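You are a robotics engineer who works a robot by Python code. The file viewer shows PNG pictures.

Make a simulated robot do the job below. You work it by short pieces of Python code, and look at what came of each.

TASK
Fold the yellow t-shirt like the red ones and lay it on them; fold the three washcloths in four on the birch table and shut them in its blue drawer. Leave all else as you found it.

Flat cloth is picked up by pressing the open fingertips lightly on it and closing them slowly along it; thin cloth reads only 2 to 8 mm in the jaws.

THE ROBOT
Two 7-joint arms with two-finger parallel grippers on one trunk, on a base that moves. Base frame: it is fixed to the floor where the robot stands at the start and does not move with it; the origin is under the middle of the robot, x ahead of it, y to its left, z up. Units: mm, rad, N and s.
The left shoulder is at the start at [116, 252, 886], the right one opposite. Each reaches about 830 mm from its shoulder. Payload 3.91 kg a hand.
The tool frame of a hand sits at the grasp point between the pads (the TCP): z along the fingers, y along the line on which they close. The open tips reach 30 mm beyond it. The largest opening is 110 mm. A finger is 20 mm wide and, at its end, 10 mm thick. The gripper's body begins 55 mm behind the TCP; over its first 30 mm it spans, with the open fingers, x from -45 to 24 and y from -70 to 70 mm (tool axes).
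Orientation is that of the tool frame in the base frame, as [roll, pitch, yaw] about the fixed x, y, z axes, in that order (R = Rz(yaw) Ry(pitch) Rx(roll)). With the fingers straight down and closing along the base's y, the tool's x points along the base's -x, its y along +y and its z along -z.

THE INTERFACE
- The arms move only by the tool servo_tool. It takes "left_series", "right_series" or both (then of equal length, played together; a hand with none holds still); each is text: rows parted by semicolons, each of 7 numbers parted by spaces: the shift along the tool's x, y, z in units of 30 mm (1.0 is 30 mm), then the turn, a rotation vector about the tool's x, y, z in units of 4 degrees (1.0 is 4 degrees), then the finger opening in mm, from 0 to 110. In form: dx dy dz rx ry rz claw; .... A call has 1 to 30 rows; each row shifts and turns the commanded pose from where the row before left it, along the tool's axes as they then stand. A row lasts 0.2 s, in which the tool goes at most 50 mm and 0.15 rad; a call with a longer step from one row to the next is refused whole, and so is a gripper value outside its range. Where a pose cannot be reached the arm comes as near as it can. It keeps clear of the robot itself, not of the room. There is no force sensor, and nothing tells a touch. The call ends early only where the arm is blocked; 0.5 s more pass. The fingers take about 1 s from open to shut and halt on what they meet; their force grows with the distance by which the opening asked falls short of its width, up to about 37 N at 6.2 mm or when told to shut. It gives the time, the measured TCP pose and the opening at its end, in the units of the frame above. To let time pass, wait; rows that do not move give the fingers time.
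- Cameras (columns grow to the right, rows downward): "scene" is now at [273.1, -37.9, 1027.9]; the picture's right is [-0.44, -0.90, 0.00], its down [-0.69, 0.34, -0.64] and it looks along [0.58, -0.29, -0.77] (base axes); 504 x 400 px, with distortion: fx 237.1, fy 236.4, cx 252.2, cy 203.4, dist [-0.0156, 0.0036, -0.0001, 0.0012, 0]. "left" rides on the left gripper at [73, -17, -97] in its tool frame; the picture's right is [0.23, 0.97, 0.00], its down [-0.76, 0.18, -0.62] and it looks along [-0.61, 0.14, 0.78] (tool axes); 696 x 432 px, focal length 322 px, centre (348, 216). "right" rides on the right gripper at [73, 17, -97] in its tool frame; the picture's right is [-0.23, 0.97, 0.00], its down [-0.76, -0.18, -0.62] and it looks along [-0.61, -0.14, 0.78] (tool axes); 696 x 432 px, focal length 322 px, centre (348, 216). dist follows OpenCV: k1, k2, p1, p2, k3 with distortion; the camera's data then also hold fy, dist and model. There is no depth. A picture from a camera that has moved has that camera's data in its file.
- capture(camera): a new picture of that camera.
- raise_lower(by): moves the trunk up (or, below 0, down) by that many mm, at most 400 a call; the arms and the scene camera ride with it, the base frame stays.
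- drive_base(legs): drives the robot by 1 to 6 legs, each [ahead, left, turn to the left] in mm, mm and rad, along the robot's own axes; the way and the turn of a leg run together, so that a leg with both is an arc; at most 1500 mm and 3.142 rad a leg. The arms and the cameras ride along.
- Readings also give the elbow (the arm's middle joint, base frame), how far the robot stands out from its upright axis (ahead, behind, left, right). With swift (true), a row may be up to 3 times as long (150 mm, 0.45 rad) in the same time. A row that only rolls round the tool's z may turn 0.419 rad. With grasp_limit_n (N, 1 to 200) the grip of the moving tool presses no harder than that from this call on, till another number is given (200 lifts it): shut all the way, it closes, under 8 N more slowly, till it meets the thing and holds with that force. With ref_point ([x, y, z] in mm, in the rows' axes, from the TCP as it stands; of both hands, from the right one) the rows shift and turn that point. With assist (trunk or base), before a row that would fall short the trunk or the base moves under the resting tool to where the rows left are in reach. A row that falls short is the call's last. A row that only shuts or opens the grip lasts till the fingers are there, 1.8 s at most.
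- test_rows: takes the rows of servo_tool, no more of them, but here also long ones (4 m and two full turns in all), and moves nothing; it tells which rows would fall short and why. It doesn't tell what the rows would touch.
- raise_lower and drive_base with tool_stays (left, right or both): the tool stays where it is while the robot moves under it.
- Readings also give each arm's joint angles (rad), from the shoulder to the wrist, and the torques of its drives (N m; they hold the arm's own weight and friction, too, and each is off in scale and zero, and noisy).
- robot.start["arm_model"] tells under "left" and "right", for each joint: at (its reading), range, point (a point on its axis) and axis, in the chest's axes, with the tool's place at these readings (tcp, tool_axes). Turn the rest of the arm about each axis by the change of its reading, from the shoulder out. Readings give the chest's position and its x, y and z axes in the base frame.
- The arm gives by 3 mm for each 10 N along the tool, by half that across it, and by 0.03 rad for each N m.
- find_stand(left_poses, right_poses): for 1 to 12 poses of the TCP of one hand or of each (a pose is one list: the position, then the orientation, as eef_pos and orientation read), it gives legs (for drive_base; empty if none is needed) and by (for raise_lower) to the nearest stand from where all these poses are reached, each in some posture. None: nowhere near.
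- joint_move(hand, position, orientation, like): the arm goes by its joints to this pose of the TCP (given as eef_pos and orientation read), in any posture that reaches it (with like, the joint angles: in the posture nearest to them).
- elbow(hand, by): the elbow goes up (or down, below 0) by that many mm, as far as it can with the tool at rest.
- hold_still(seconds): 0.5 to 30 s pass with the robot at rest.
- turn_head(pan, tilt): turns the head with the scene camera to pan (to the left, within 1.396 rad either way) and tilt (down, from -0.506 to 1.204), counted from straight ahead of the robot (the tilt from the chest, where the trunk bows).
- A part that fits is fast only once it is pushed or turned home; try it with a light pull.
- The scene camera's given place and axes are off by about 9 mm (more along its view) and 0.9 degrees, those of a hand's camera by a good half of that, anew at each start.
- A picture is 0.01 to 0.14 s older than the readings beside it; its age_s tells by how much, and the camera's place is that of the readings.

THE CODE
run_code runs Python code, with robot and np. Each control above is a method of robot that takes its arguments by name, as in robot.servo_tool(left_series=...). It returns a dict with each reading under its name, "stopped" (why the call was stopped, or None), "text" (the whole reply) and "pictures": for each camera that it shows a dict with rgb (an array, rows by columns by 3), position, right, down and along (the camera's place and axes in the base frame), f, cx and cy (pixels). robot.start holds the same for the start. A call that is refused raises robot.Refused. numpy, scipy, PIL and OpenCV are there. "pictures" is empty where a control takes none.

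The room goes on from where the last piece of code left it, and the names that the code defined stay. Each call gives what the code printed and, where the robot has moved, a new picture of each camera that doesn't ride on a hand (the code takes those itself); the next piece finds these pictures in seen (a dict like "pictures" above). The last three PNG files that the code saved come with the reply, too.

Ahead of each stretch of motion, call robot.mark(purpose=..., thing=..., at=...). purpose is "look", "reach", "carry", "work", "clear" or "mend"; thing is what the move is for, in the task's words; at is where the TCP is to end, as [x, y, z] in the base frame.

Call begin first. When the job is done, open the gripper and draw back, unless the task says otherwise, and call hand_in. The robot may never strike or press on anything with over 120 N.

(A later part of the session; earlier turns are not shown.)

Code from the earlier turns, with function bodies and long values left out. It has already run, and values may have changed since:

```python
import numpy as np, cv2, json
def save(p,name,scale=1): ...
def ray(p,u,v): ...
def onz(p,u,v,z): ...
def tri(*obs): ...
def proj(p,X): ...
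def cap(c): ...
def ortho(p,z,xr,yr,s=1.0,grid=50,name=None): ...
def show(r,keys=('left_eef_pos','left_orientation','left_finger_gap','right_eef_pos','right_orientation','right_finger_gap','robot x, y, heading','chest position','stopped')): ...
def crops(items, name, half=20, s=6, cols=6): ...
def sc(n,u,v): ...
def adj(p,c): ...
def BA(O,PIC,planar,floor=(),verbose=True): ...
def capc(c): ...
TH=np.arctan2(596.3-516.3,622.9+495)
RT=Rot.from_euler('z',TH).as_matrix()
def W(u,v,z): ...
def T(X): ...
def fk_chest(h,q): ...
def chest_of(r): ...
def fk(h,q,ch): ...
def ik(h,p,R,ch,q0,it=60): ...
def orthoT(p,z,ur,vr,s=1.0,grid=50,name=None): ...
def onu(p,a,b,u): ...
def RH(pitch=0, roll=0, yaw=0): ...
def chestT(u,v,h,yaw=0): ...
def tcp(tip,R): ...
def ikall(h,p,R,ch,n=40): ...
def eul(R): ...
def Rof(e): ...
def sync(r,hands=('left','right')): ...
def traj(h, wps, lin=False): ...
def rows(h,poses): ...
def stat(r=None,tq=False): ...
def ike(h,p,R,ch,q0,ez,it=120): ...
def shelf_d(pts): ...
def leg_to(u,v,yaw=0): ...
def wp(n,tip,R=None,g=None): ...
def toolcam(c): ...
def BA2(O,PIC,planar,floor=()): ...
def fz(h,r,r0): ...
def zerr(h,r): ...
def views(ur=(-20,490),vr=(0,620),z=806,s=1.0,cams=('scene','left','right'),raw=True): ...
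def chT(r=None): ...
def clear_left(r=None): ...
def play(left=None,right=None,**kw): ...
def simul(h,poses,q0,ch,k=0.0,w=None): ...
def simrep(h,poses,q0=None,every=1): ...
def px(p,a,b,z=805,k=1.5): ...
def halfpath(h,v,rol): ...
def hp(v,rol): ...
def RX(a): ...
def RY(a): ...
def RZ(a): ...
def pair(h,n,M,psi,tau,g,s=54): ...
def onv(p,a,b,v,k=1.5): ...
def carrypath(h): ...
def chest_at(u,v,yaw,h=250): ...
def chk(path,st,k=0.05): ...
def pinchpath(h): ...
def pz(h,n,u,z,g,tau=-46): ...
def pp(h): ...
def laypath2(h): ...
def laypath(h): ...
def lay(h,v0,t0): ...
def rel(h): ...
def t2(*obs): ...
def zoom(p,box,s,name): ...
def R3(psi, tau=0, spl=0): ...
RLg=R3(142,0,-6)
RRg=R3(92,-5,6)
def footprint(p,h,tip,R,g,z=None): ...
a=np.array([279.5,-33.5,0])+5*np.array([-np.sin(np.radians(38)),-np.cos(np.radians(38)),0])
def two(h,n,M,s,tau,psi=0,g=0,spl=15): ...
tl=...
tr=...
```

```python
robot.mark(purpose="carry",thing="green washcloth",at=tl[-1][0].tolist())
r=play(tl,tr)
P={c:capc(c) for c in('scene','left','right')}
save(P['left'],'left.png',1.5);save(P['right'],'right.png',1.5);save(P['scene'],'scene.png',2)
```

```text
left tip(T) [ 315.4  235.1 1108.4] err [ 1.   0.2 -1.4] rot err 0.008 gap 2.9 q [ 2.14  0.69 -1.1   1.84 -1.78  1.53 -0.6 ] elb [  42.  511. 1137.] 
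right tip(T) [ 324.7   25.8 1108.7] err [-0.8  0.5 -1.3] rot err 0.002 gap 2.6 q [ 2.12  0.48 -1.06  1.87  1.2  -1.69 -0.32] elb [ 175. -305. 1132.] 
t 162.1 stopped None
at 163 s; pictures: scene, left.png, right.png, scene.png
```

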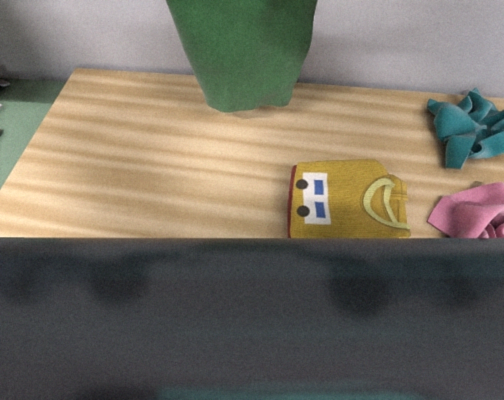

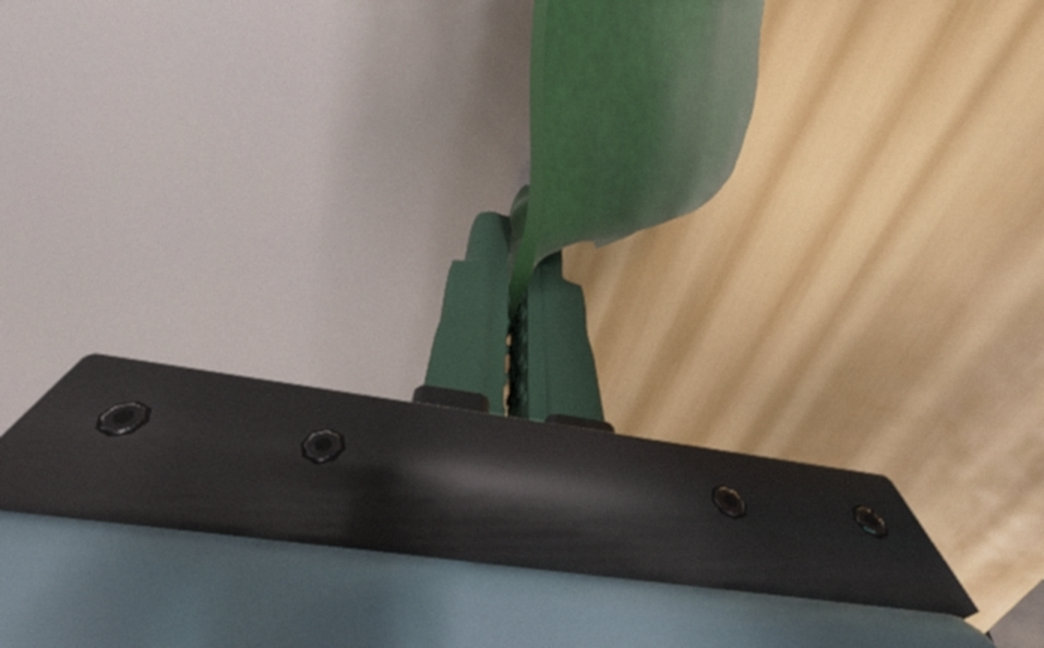

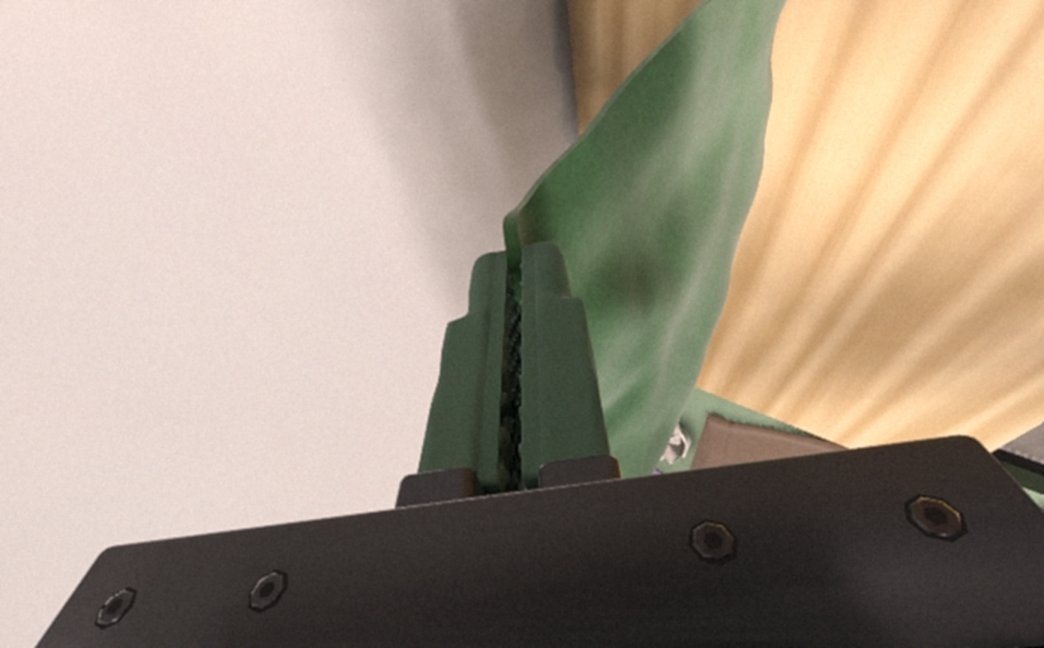

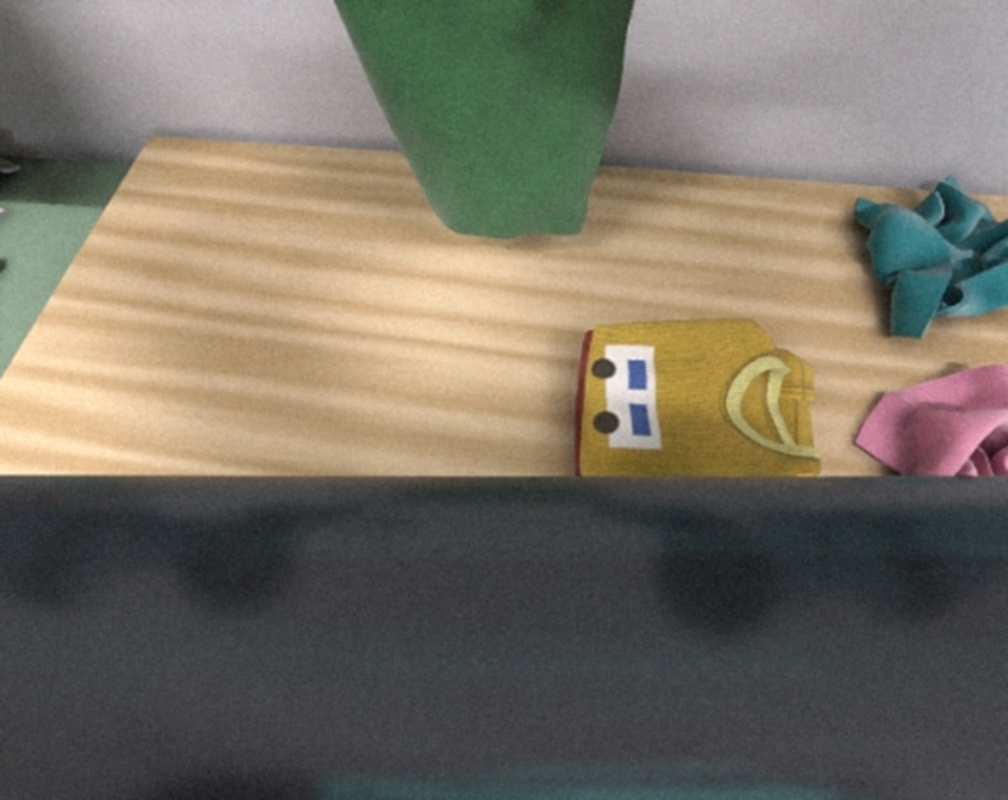

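```python
robot.mark(purpose="carry",thing="green washcloth",at=W(140,195,1130).tolist())
r=robot.turn_head(pan=0.0,tilt=0.8)
r=robot.drive_base(legs=[leg_to(-425,165,0.04)]);sync(r);stat(r)
print(T([*r['robot x, y, heading'][:2],0]),r['robot x, y, heading'][2]-TH)
P={c:capc(c) for c in('scene','left','right')}
save(P['left'],'left.png',1.5);save(P['right'],'right.png',1.5);save(P['scene'],'scene.png',2)
```

```text
left tip(T) [ 149.2  319.7 1108.5] err [0. 0. 0.] rot err 0.0 gap 2.9 q [ 2.14  0.69 -1.1   1.85 -1.78  1.52 -0.6 ] elb [-101.  617. 1136.] 
right tip(T) [ 141.7  110.  1108.9] err [0. 0. 0.] rot err 0.0 gap 2.6 q [ 2.12  0.49 -1.06  1.87  1.2  -1.69 -0.32] elb [ -34. -208. 1132.] 
t 167.5 stopped None
[-421.34737378  164.29495003    0.        ] 0.040559037446822585
at 169 s; pictures: scene, left.png, right.png, scene.png
```

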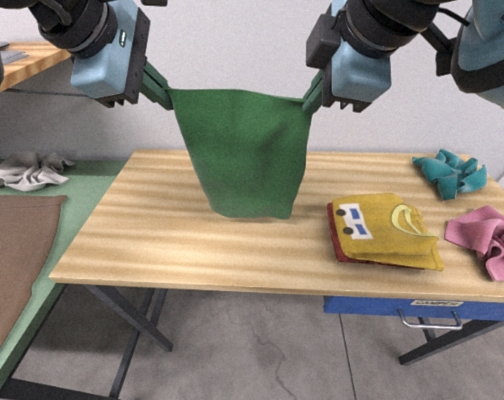

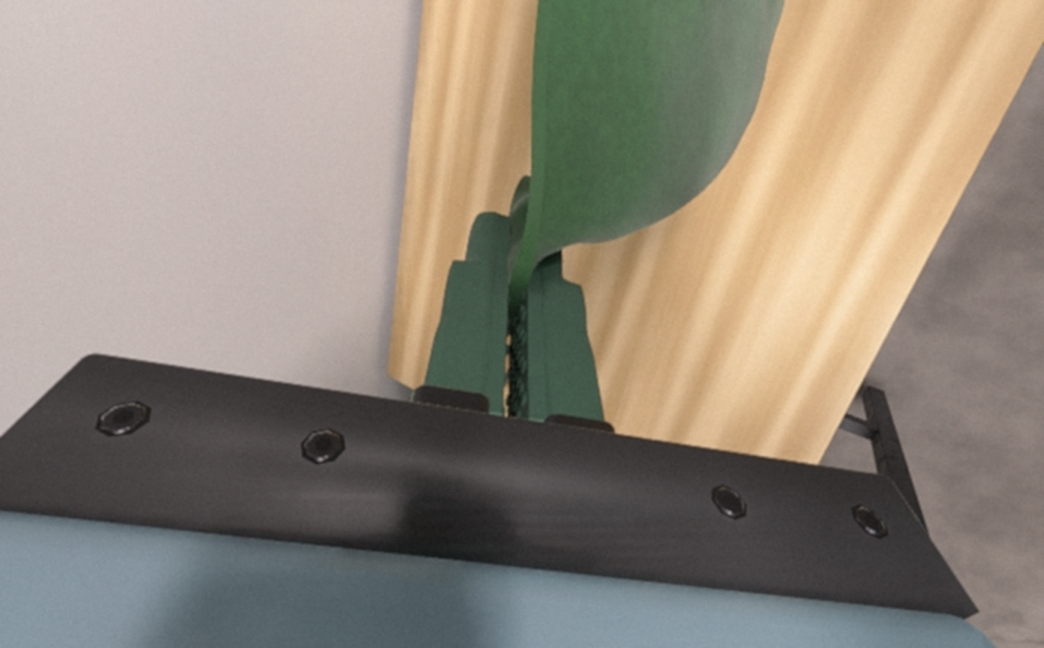

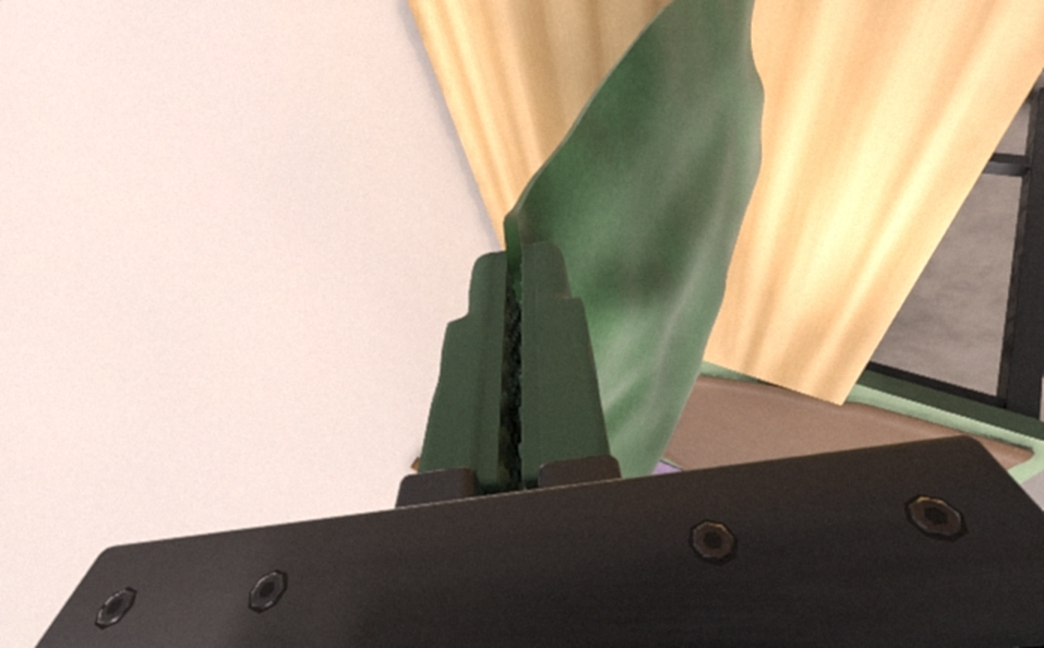

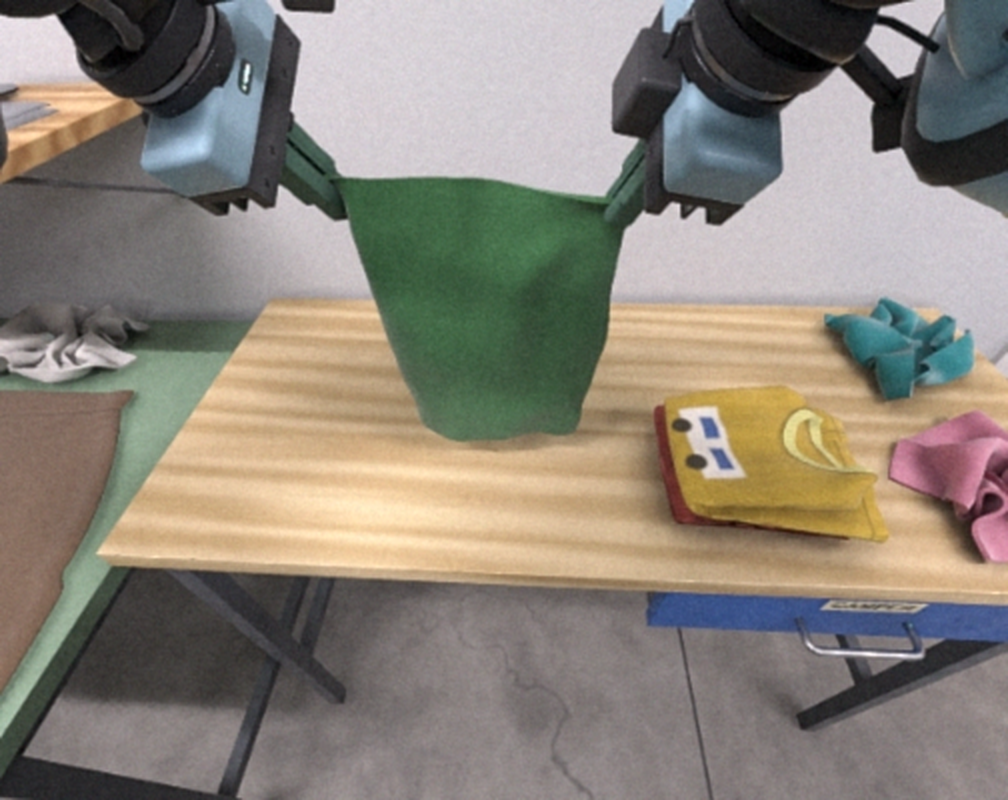

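```python
S=P['scene']
zoom(S,(150,70,340,240),6,'c1.png');zoom(S,(315,180,460,285),7,'c2.png')
def onu2(p,a,b,u):
    o,d=ray(p,a,b);o=T(o);d=d@RT;return (o+d*(u-o[0])/d[0]).round(0)
for pt in[(210,212),(230,220),(288,217),(304,160),(190,150),(240,89)]: print(pt,onu2(S,*pt,145),onu2(S,*pt,115))
print('hem corner',[px(S,886,539,z,2) for z in(810,825,840)])
```

```text
(210, 212) [145. 295. 857.] [115. 285. 891.]
(230, 220) [145. 251. 831.] [115. 245. 867.]
(288, 217) [145. 117. 848.] [115. 122. 883.]
(304, 160) [ 145.  103. 1006.] [ 115.  109. 1028.]
(190, 150) [ 145.  307. 1023.] [ 115.  296. 1043.]
(240, 89) [ 145.  212. 1129.] [ 115.  209. 1140.]
hem corner [array([  47.8, -198.3,  810. ]), array([  39.2, -185.9,  825. ]), array([  30.6, -173.6,  840. ])]
at 169 s; pictures: c1.png, c2.png
```

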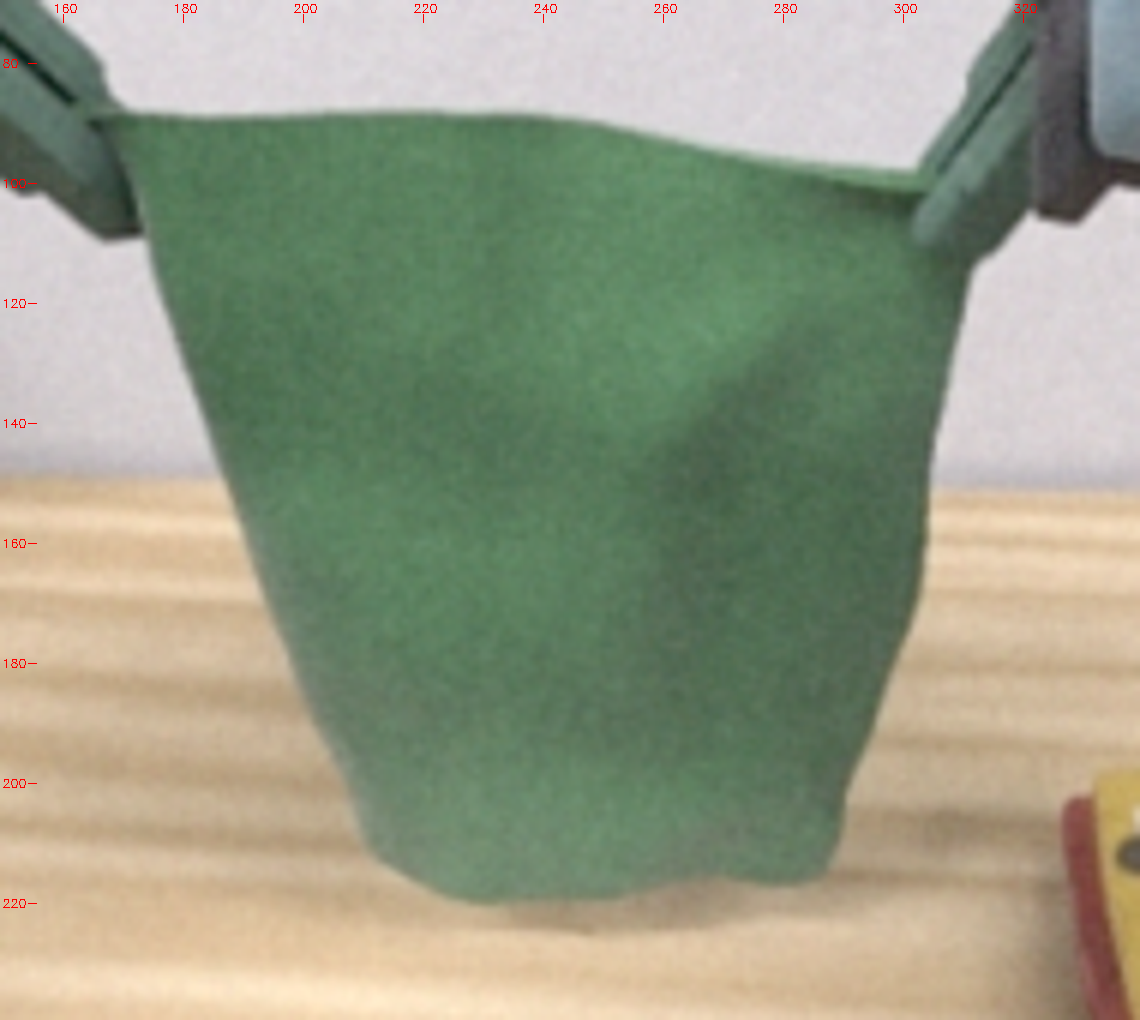

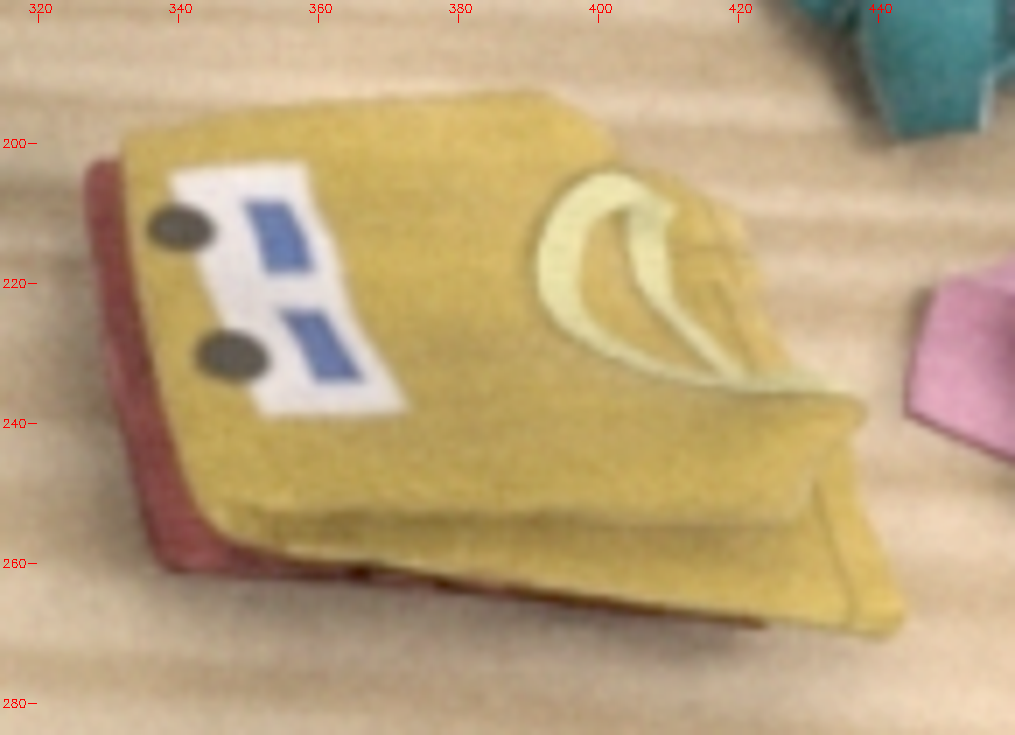

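```python
tl=traj('left',[wp(9,(95,328,1100),RH(22,-8,185),0)])
tr=traj('right',[wp(9,(95,104,1100),R3(90,32,12),0)])
simrep('left',tl);simrep('right',tr);play(tl,tr,test=True)
robot.mark(purpose="work",thing="green washcloth",at=tl[-1][0].tolist())
r=play(tl,tr)
P={c:capc(c) for c in('scene','left','right')}
save(P['left'],'left.png',1.5);save(P['right'],'right.png',1.5);zoom(P['scene'],(110,60,370,290),4.5,'c1.png')
```

```text
shelf [217, 218, 220, 221, 222, 223, 223, 223, 222]
left end q [ 2.14  0.61 -1.02  1.86 -1.67  1.85  1.26] elb [ -88.  598. 1139.] min elbow z 1137 max err 0.0 min margin [0.81 1.02 1.47 0.63 1.06 0.16 1.74]
right end q [ 2.13  0.5  -1.05  1.99  1.28 -1.78 -0.22] elb [ -36. -212. 1135.] min elbow z 1133 max err 0.0 min margin [0.84 0.89 1.51 0.52 1.58 0.22 2.69]
every row is in reach
left tip(T) [  94.7  325.5 1098.9] err [-0.1 -2.6 -1. ] rot err 0.005 gap 2.9 q [ 2.23  0.65 -1.16  1.87 -1.61  1.75  1.27] elb [ -98.  606. 1163.] 
right tip(T) [  95.1  106.7 1100.1] err [-0.1  2.3  0. ] rot err 0.013 gap 2.6 q [ 2.16  0.52 -1.1   2.    1.31 -1.73 -0.21] elb [ -41. -219. 1146.] 
t 174.3 stopped None
at 176 s; pictures: scene, left.png, right.png, c1.png
```

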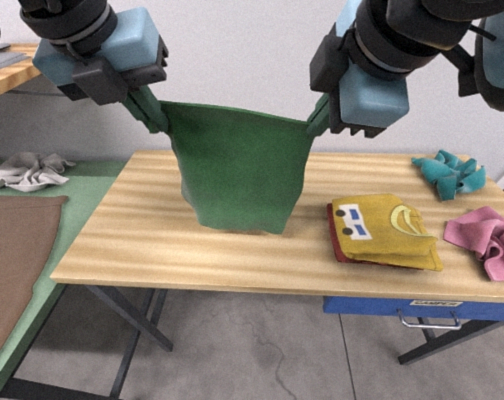

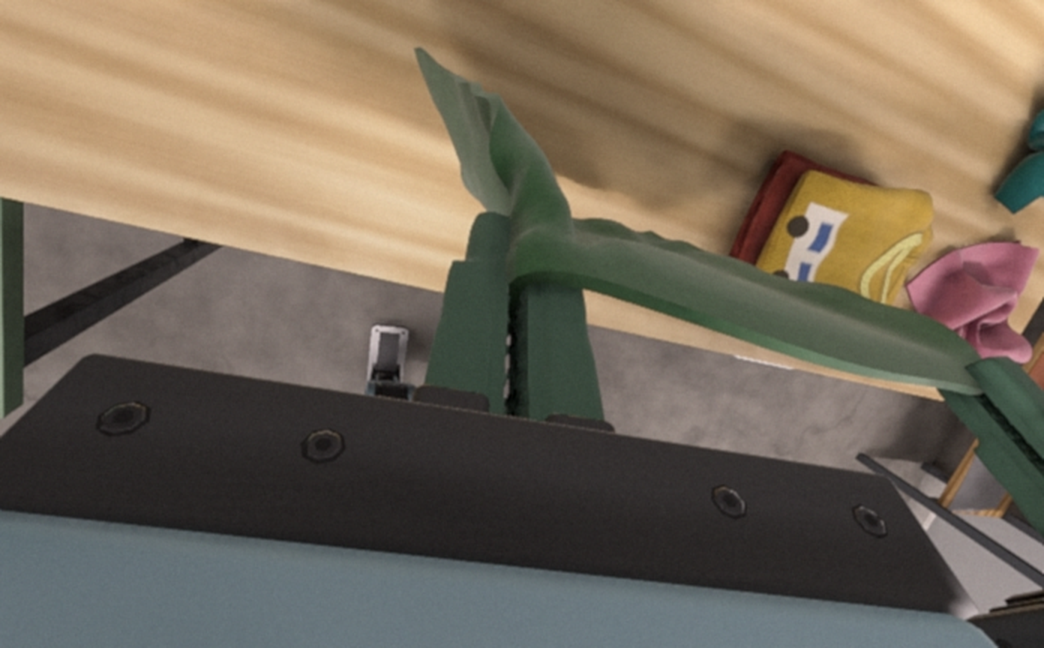

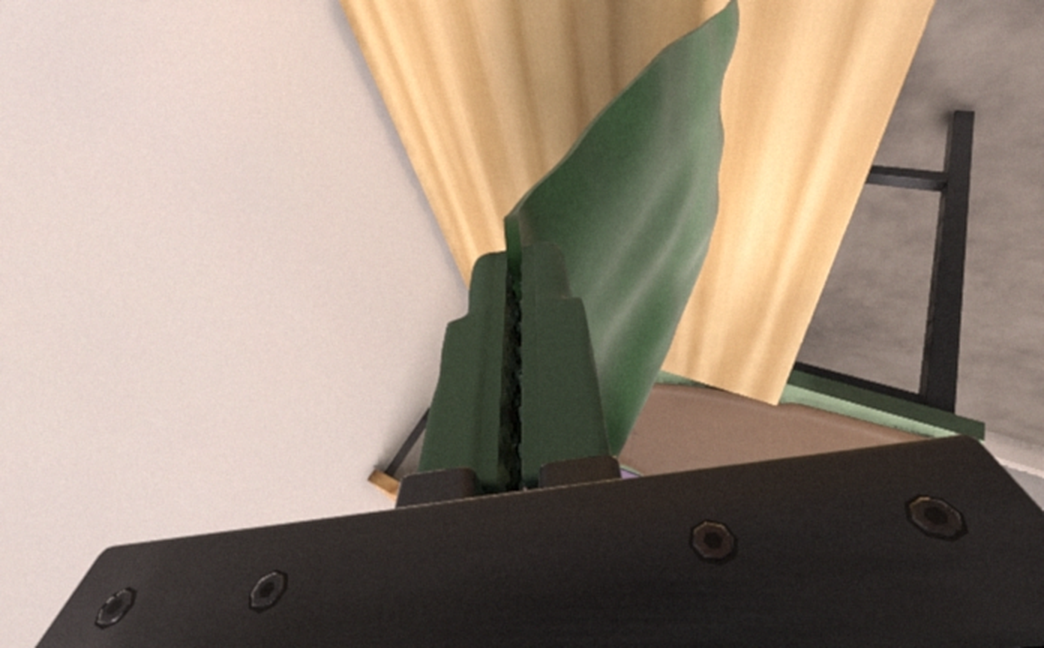

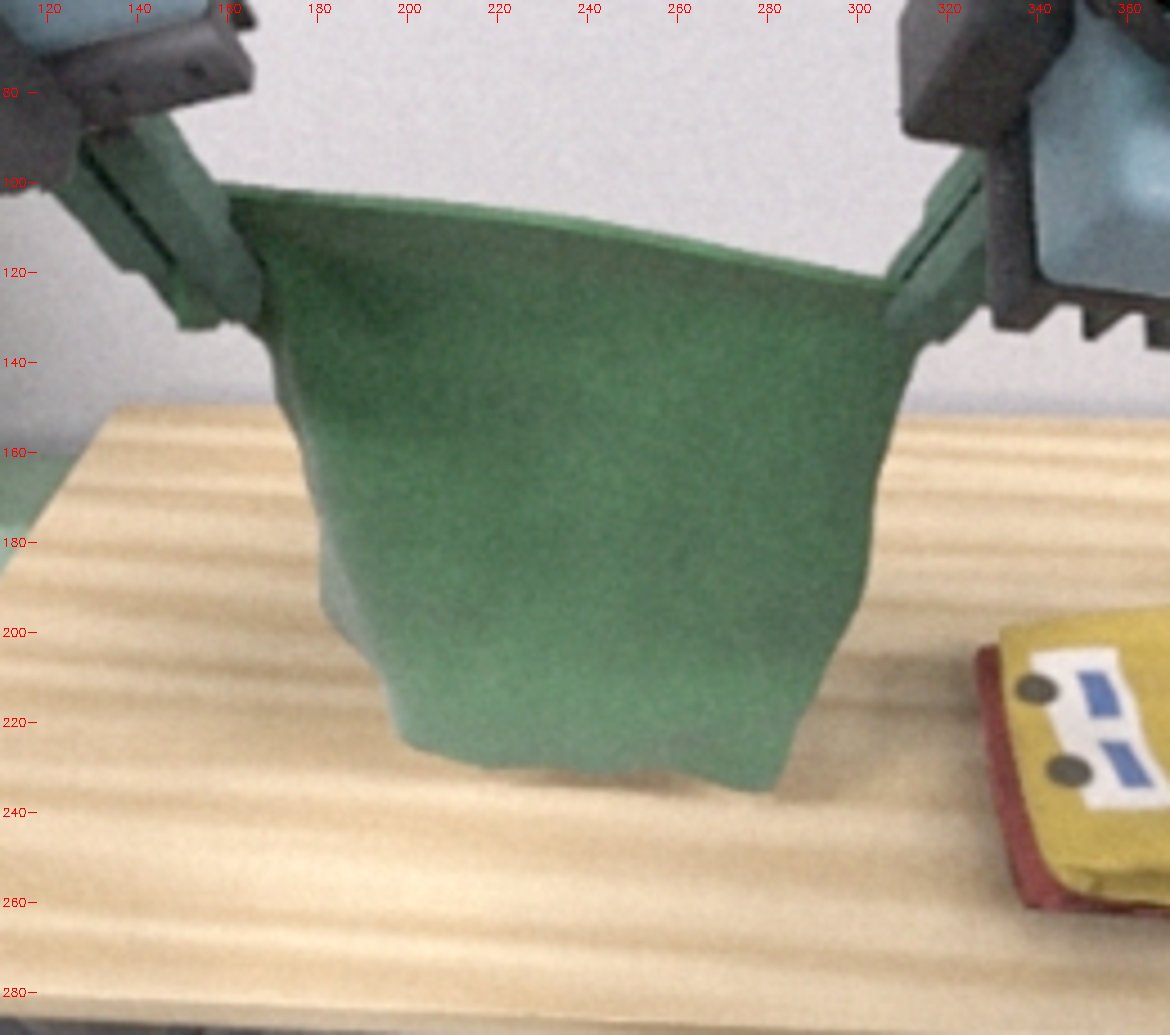

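```python
S,Lc,Rc=P['scene'],P['left'],P['right']
print('BL',t2((S,181,194,1),(Lc,417,48,1.5)))
print('BR',t2((S,281,235,1),(Rc,735,2,1.5)))
print('bend',t2((S,200,225,1),(Lc,570,216,1.5)))
print('top mid R',t2((S,305,121,1),(Lc,975,388,1.5)),'top L',onu2(S,160,101,100))
```

```text
BL (array([175.4, 364.8, 885.2]), [0.7, 0.7])
BR (array([ 97.7, 135. , 845.7]), [1.3, 1.3])
bend (array([ 84.2, 269.5, 921.3]), [31.8, 31.8])
top mid R (array([  90. ,  121.2, 1111.7]), [0.9, 0.9]) top L [ 100.  316. 1132.]
at 176 s; pictures: none, as the robot has not moved
```

```python
def pr(n,u,z,pl,pr_,yl=185,dz=-24,s=216,vr=98,g=0):
    return wp(n,(u,vr+s,z+dz),RH(pl,-8,yl),g),wp(n,(u,vr,z),R3(90,pr_,12),g)
seq=[pr(4,22,1072,18,26),pr(2,40,1050,18,26),pr(3,105,1010,16,22),pr(3,165,965,14,18),pr(3,210,925,14,18,dz=-20)]
tl=traj('left',[a for a,b in seq]);tr=traj('right',[b for a,b in seq])
simrep('left',tl);simrep('right',tr);play(tl,tr,test=True)
```

```text
shelf [233, 239, 242, 243, 241, 237, 231, 223, 215, 209, 204, 201, 199, 198, 199]
left end q [ 1.95  0.48 -1.34  1.4  -1.81  1.45  0.96] elb [ -65.  555. 1075.] min elbow z 1075 max err 0.0 min margin [0.75 0.88 1.23 0.37 1.05 0.25 1.51]
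right end q [ 1.9   0.44 -1.24  1.5   1.23 -1.47 -0.57] elb [ -32. -193. 1063.] min elbow z 1063 max err 0.0 min margin [0.81 0.85 1.32 0.32 1.42 0.2  2.43]
every row is in reach
at 176 s; pictures: scene
```

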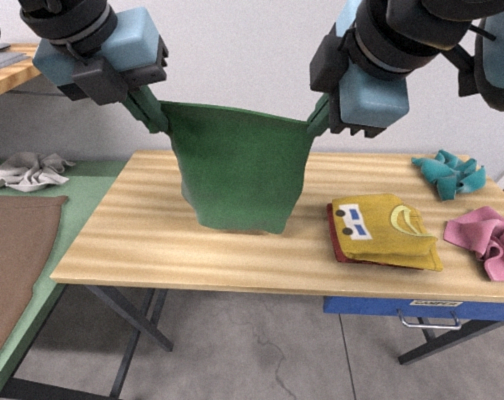

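```python
robot.mark(purpose="work",thing="green washcloth",at=tl[-1][0].tolist())
r=play(tl,tr)
P=views(ur=(-20,330),vr=(20,420),z=806,s=1.5)
zoom(P['scene'],(110,100,370,300),4.5,'left.png')
```

```text
left tip(T) [209.4 313.2 904.8] err [-0.4 -0.8 -0.1] rot err 0.004 gap 2.9 q [ 1.95  0.47 -1.33  1.4  -1.82  1.47  0.96] elb [ -65.  554. 1073.] 
right tip(T) [210.2  97.8 925.1] err [ 0.  -0.4 -0. ] rot err 0.009 gap 2.6 q [ 1.93  0.46 -1.28  1.51  1.25 -1.44 -0.56] elb [ -32. -196. 1069.] 
t 179.2 stopped None
at 179 s; pictures: scene, right.png, o1.png, left.png
```

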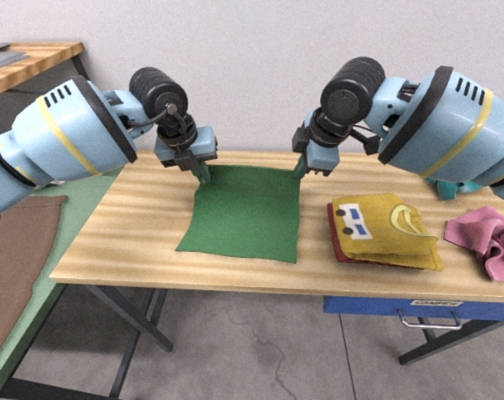

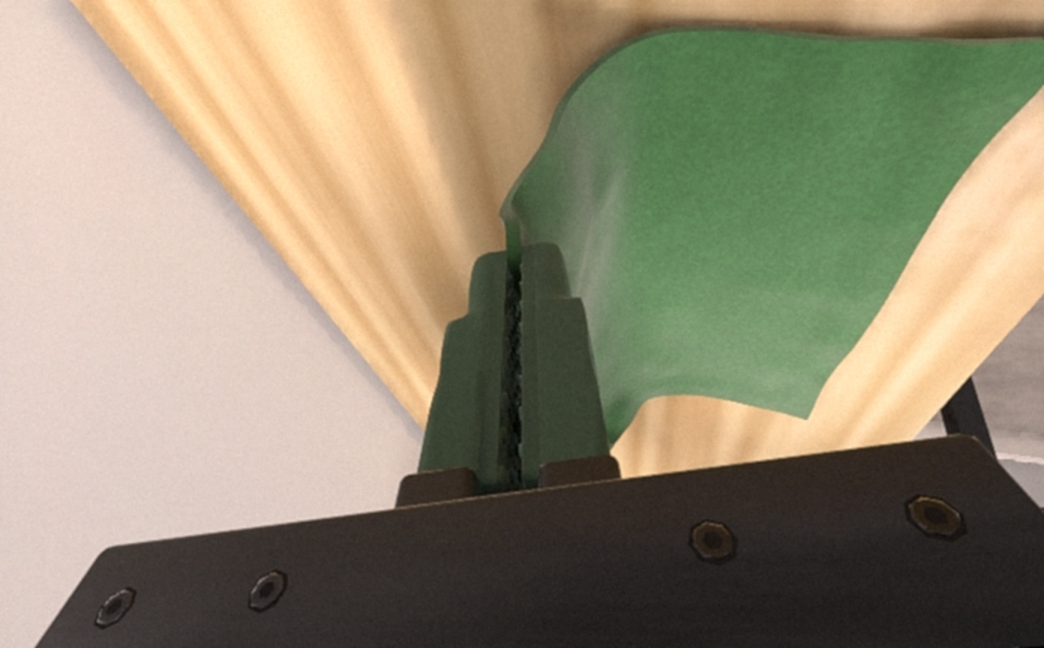

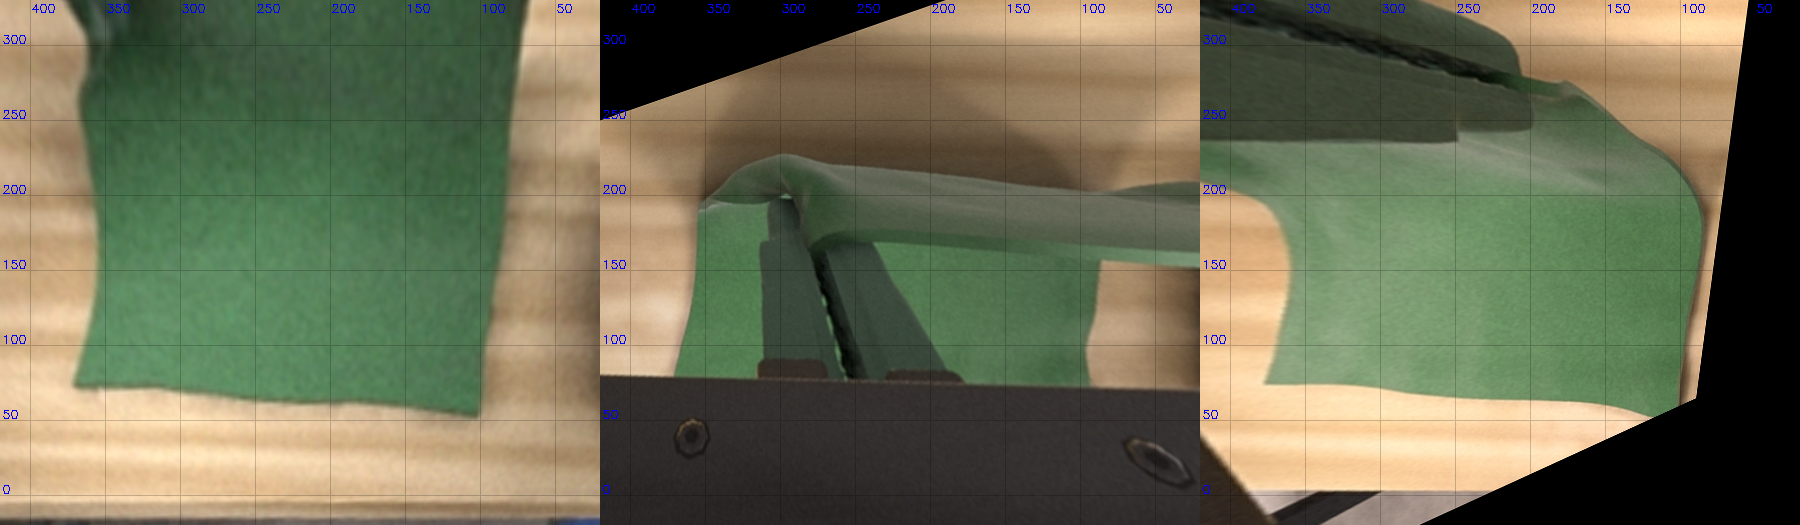

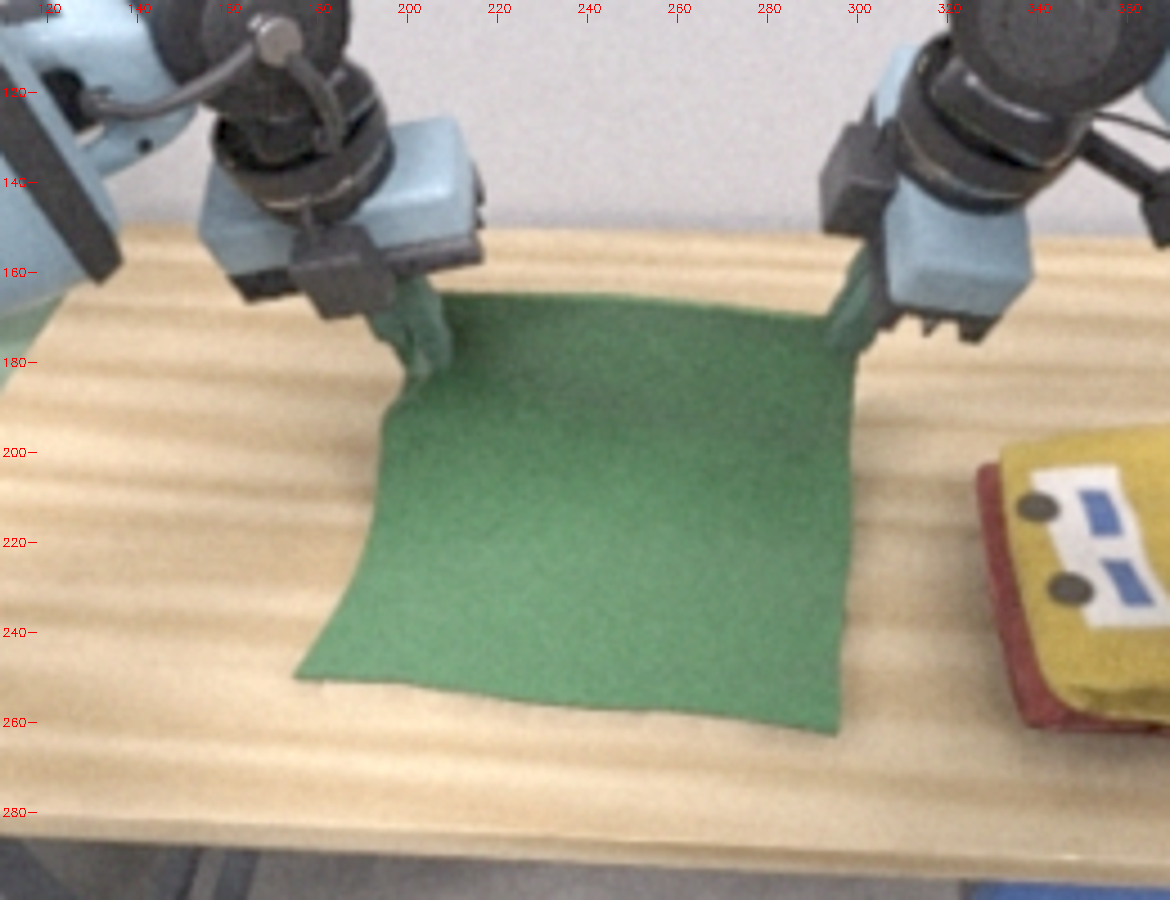

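```python
tl=traj('left',[wp(3,(178,324,903),RH(16,-8,170),0),wp(3,(125,335,866),RH(20,-8,150),0),wp(3,(98,340,816),RH(20,-10,135),0)])
tr=traj('right',[wp(3,(165,104,918),R3(88,24,12),0),wp(3,(108,111,872),R3(86,38,12),0),wp(3,(76,115,819),R3(86,48,12),0)])
simrep('left',tl);simrep('right',tr);play(tl,tr,test=True)
r=play(tl,tr)
P=views(ur=(-20,260),vr=(40,420),z=808,s=1.6)
zoom(P['scene'],(110,150,370,300),4.5,'right.png')
```

```text
shelf [197, 197, 198, 202, 210, 218, 225, 233, 239]
left end q [ 1.79  0.8  -1.49  1.99 -2.06  1.24  0.43] elb [-132.  643. 1037.] min elbow z 1037 max err 0.0 min margin [1.02 0.91 1.08 0.53 0.8  0.55 2.09]
right end q [ 1.65  0.56 -1.64  2.21  0.24 -1.51  0.15] elb [ -69. -227.  981.] min elbow z 981 max err 0.0 min margin [1.04 0.88 0.93 0.3  1.64 0.49 2.51]
every row is in reach
left tip(T) [ 97.6 339.5 816.3] err [-0.4 -0.5  0.2] rot err 0.003 gap 2.9 q [ 1.8   0.8  -1.5   1.99 -2.06  1.24  0.44] elb [-131.  643. 1038.] 
right tip(T) [ 75.6 115.9 820. ] err [-0.4  0.5  0.9] rot err 0.013 gap 2.6 q [ 1.64  0.56 -1.63  2.22  0.24 -1.51  0.14] elb [ -70. -229.  977.] 
t 181.6 stopped None
at 182 s; pictures: scene, left.png, o1.png, right.png
```

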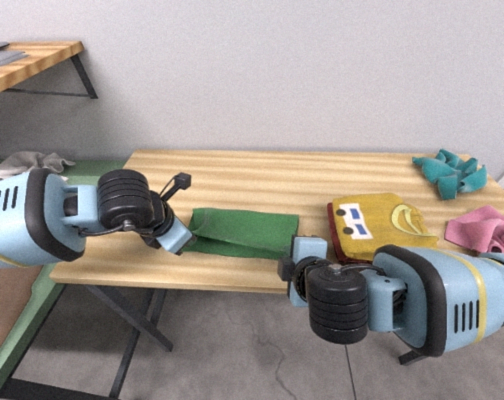

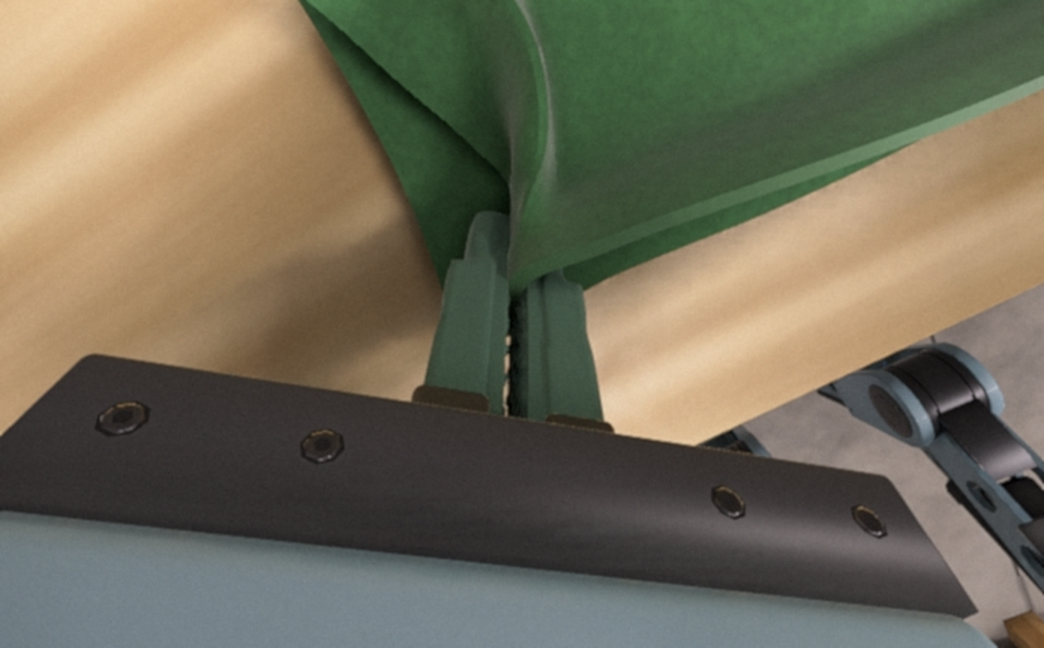

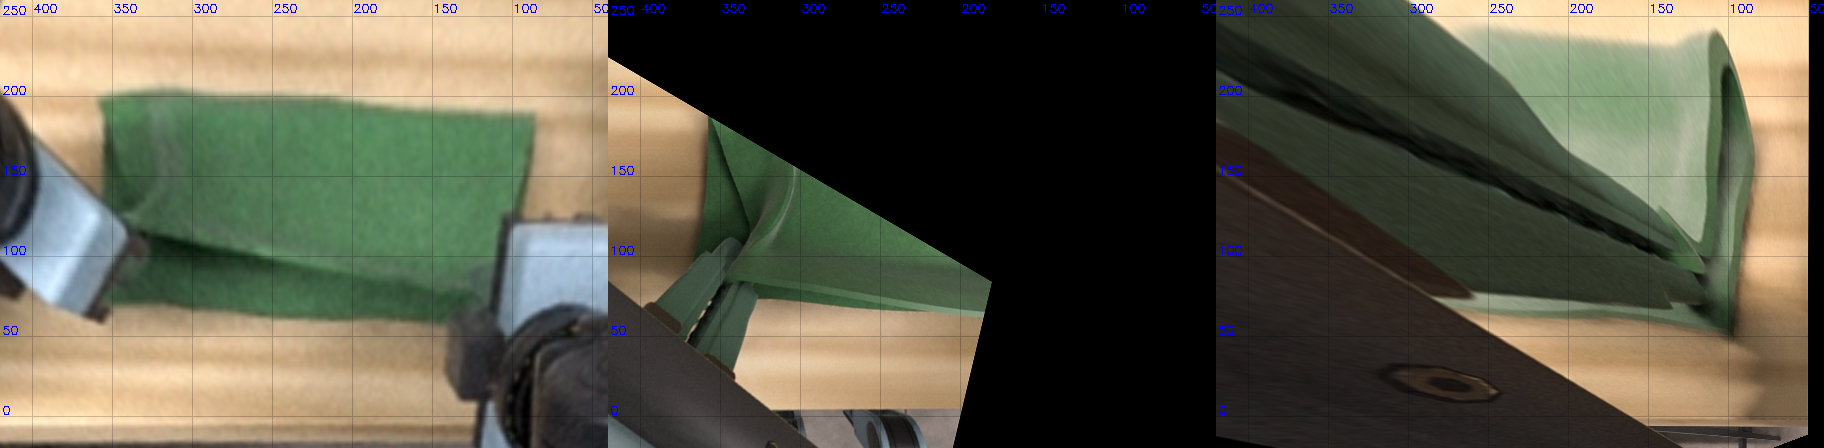

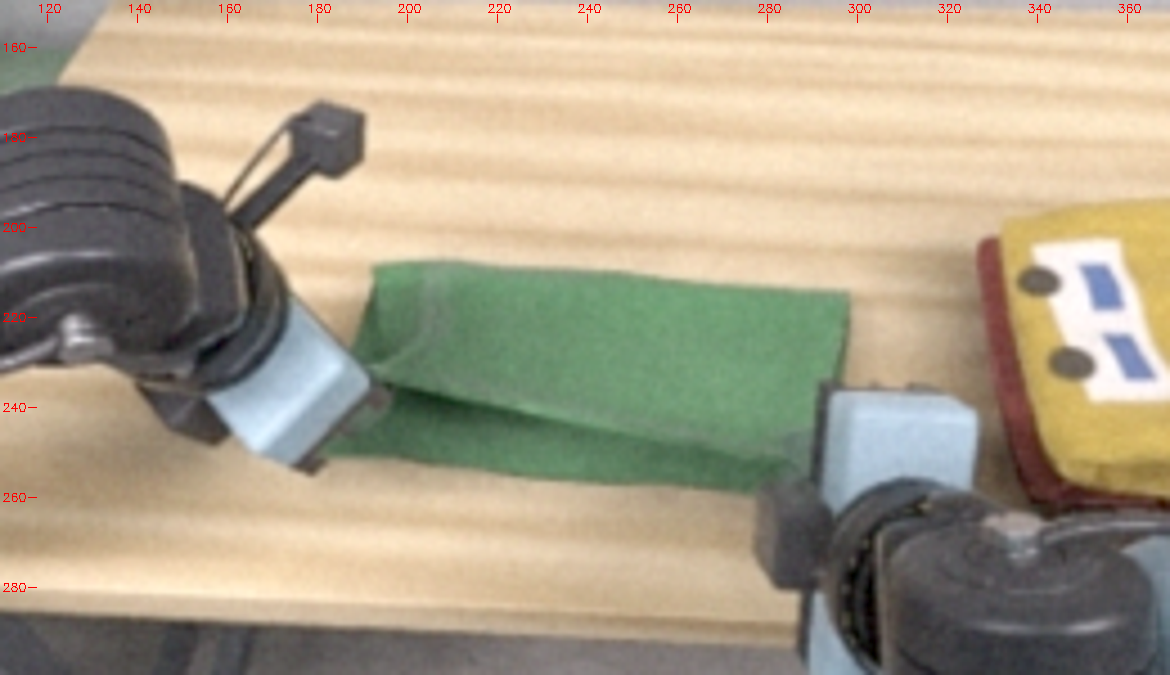

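```python
tl=traj('left',[wp(3,(96,342,820),RH(20,-10,135),36),wp(3,(82,358,865),RH(16,-8,145),44),wp(4,(110,375,900),RH(4,-4,175),56)])
tr=traj('right',[wp(3,(73,115,825),R3(86,48,12),24),wp(3,(45,105,865),R3(86,42,12),30),wp(4,(70,20,960),R3(70,20,8),40)])
robot.mark(purpose="clear",thing="green washcloth",at=tl[-1][0].tolist())
r=play(tl,tr)
P=views(ur=(-20,260),vr=(40,420),z=809,s=1.6)
zoom(P['scene'],(110,150,370,300),4.5,'right.png')
```

```text
left tip(T) [109.9 375.2 900.2] err [-0.1  0.2  0.2] rot err 0.003 gap 55.4 q [ 1.98  0.72 -1.38  1.73 -1.65  1.6   0.87] elb [-105.  623. 1082.] 
right tip(T) [ 69.5  19.5 959.6] err [-0.4 -0.5 -0.4] rot err 0.002 gap 39.6 q [ 1.93  0.71 -1.2   2.16  1.25 -1.79  0.13] elb [ -69. -274. 1075.] 
t 185.3 stopped None
at 185 s; pictures: scene, left.png, o1.png, right.png
```

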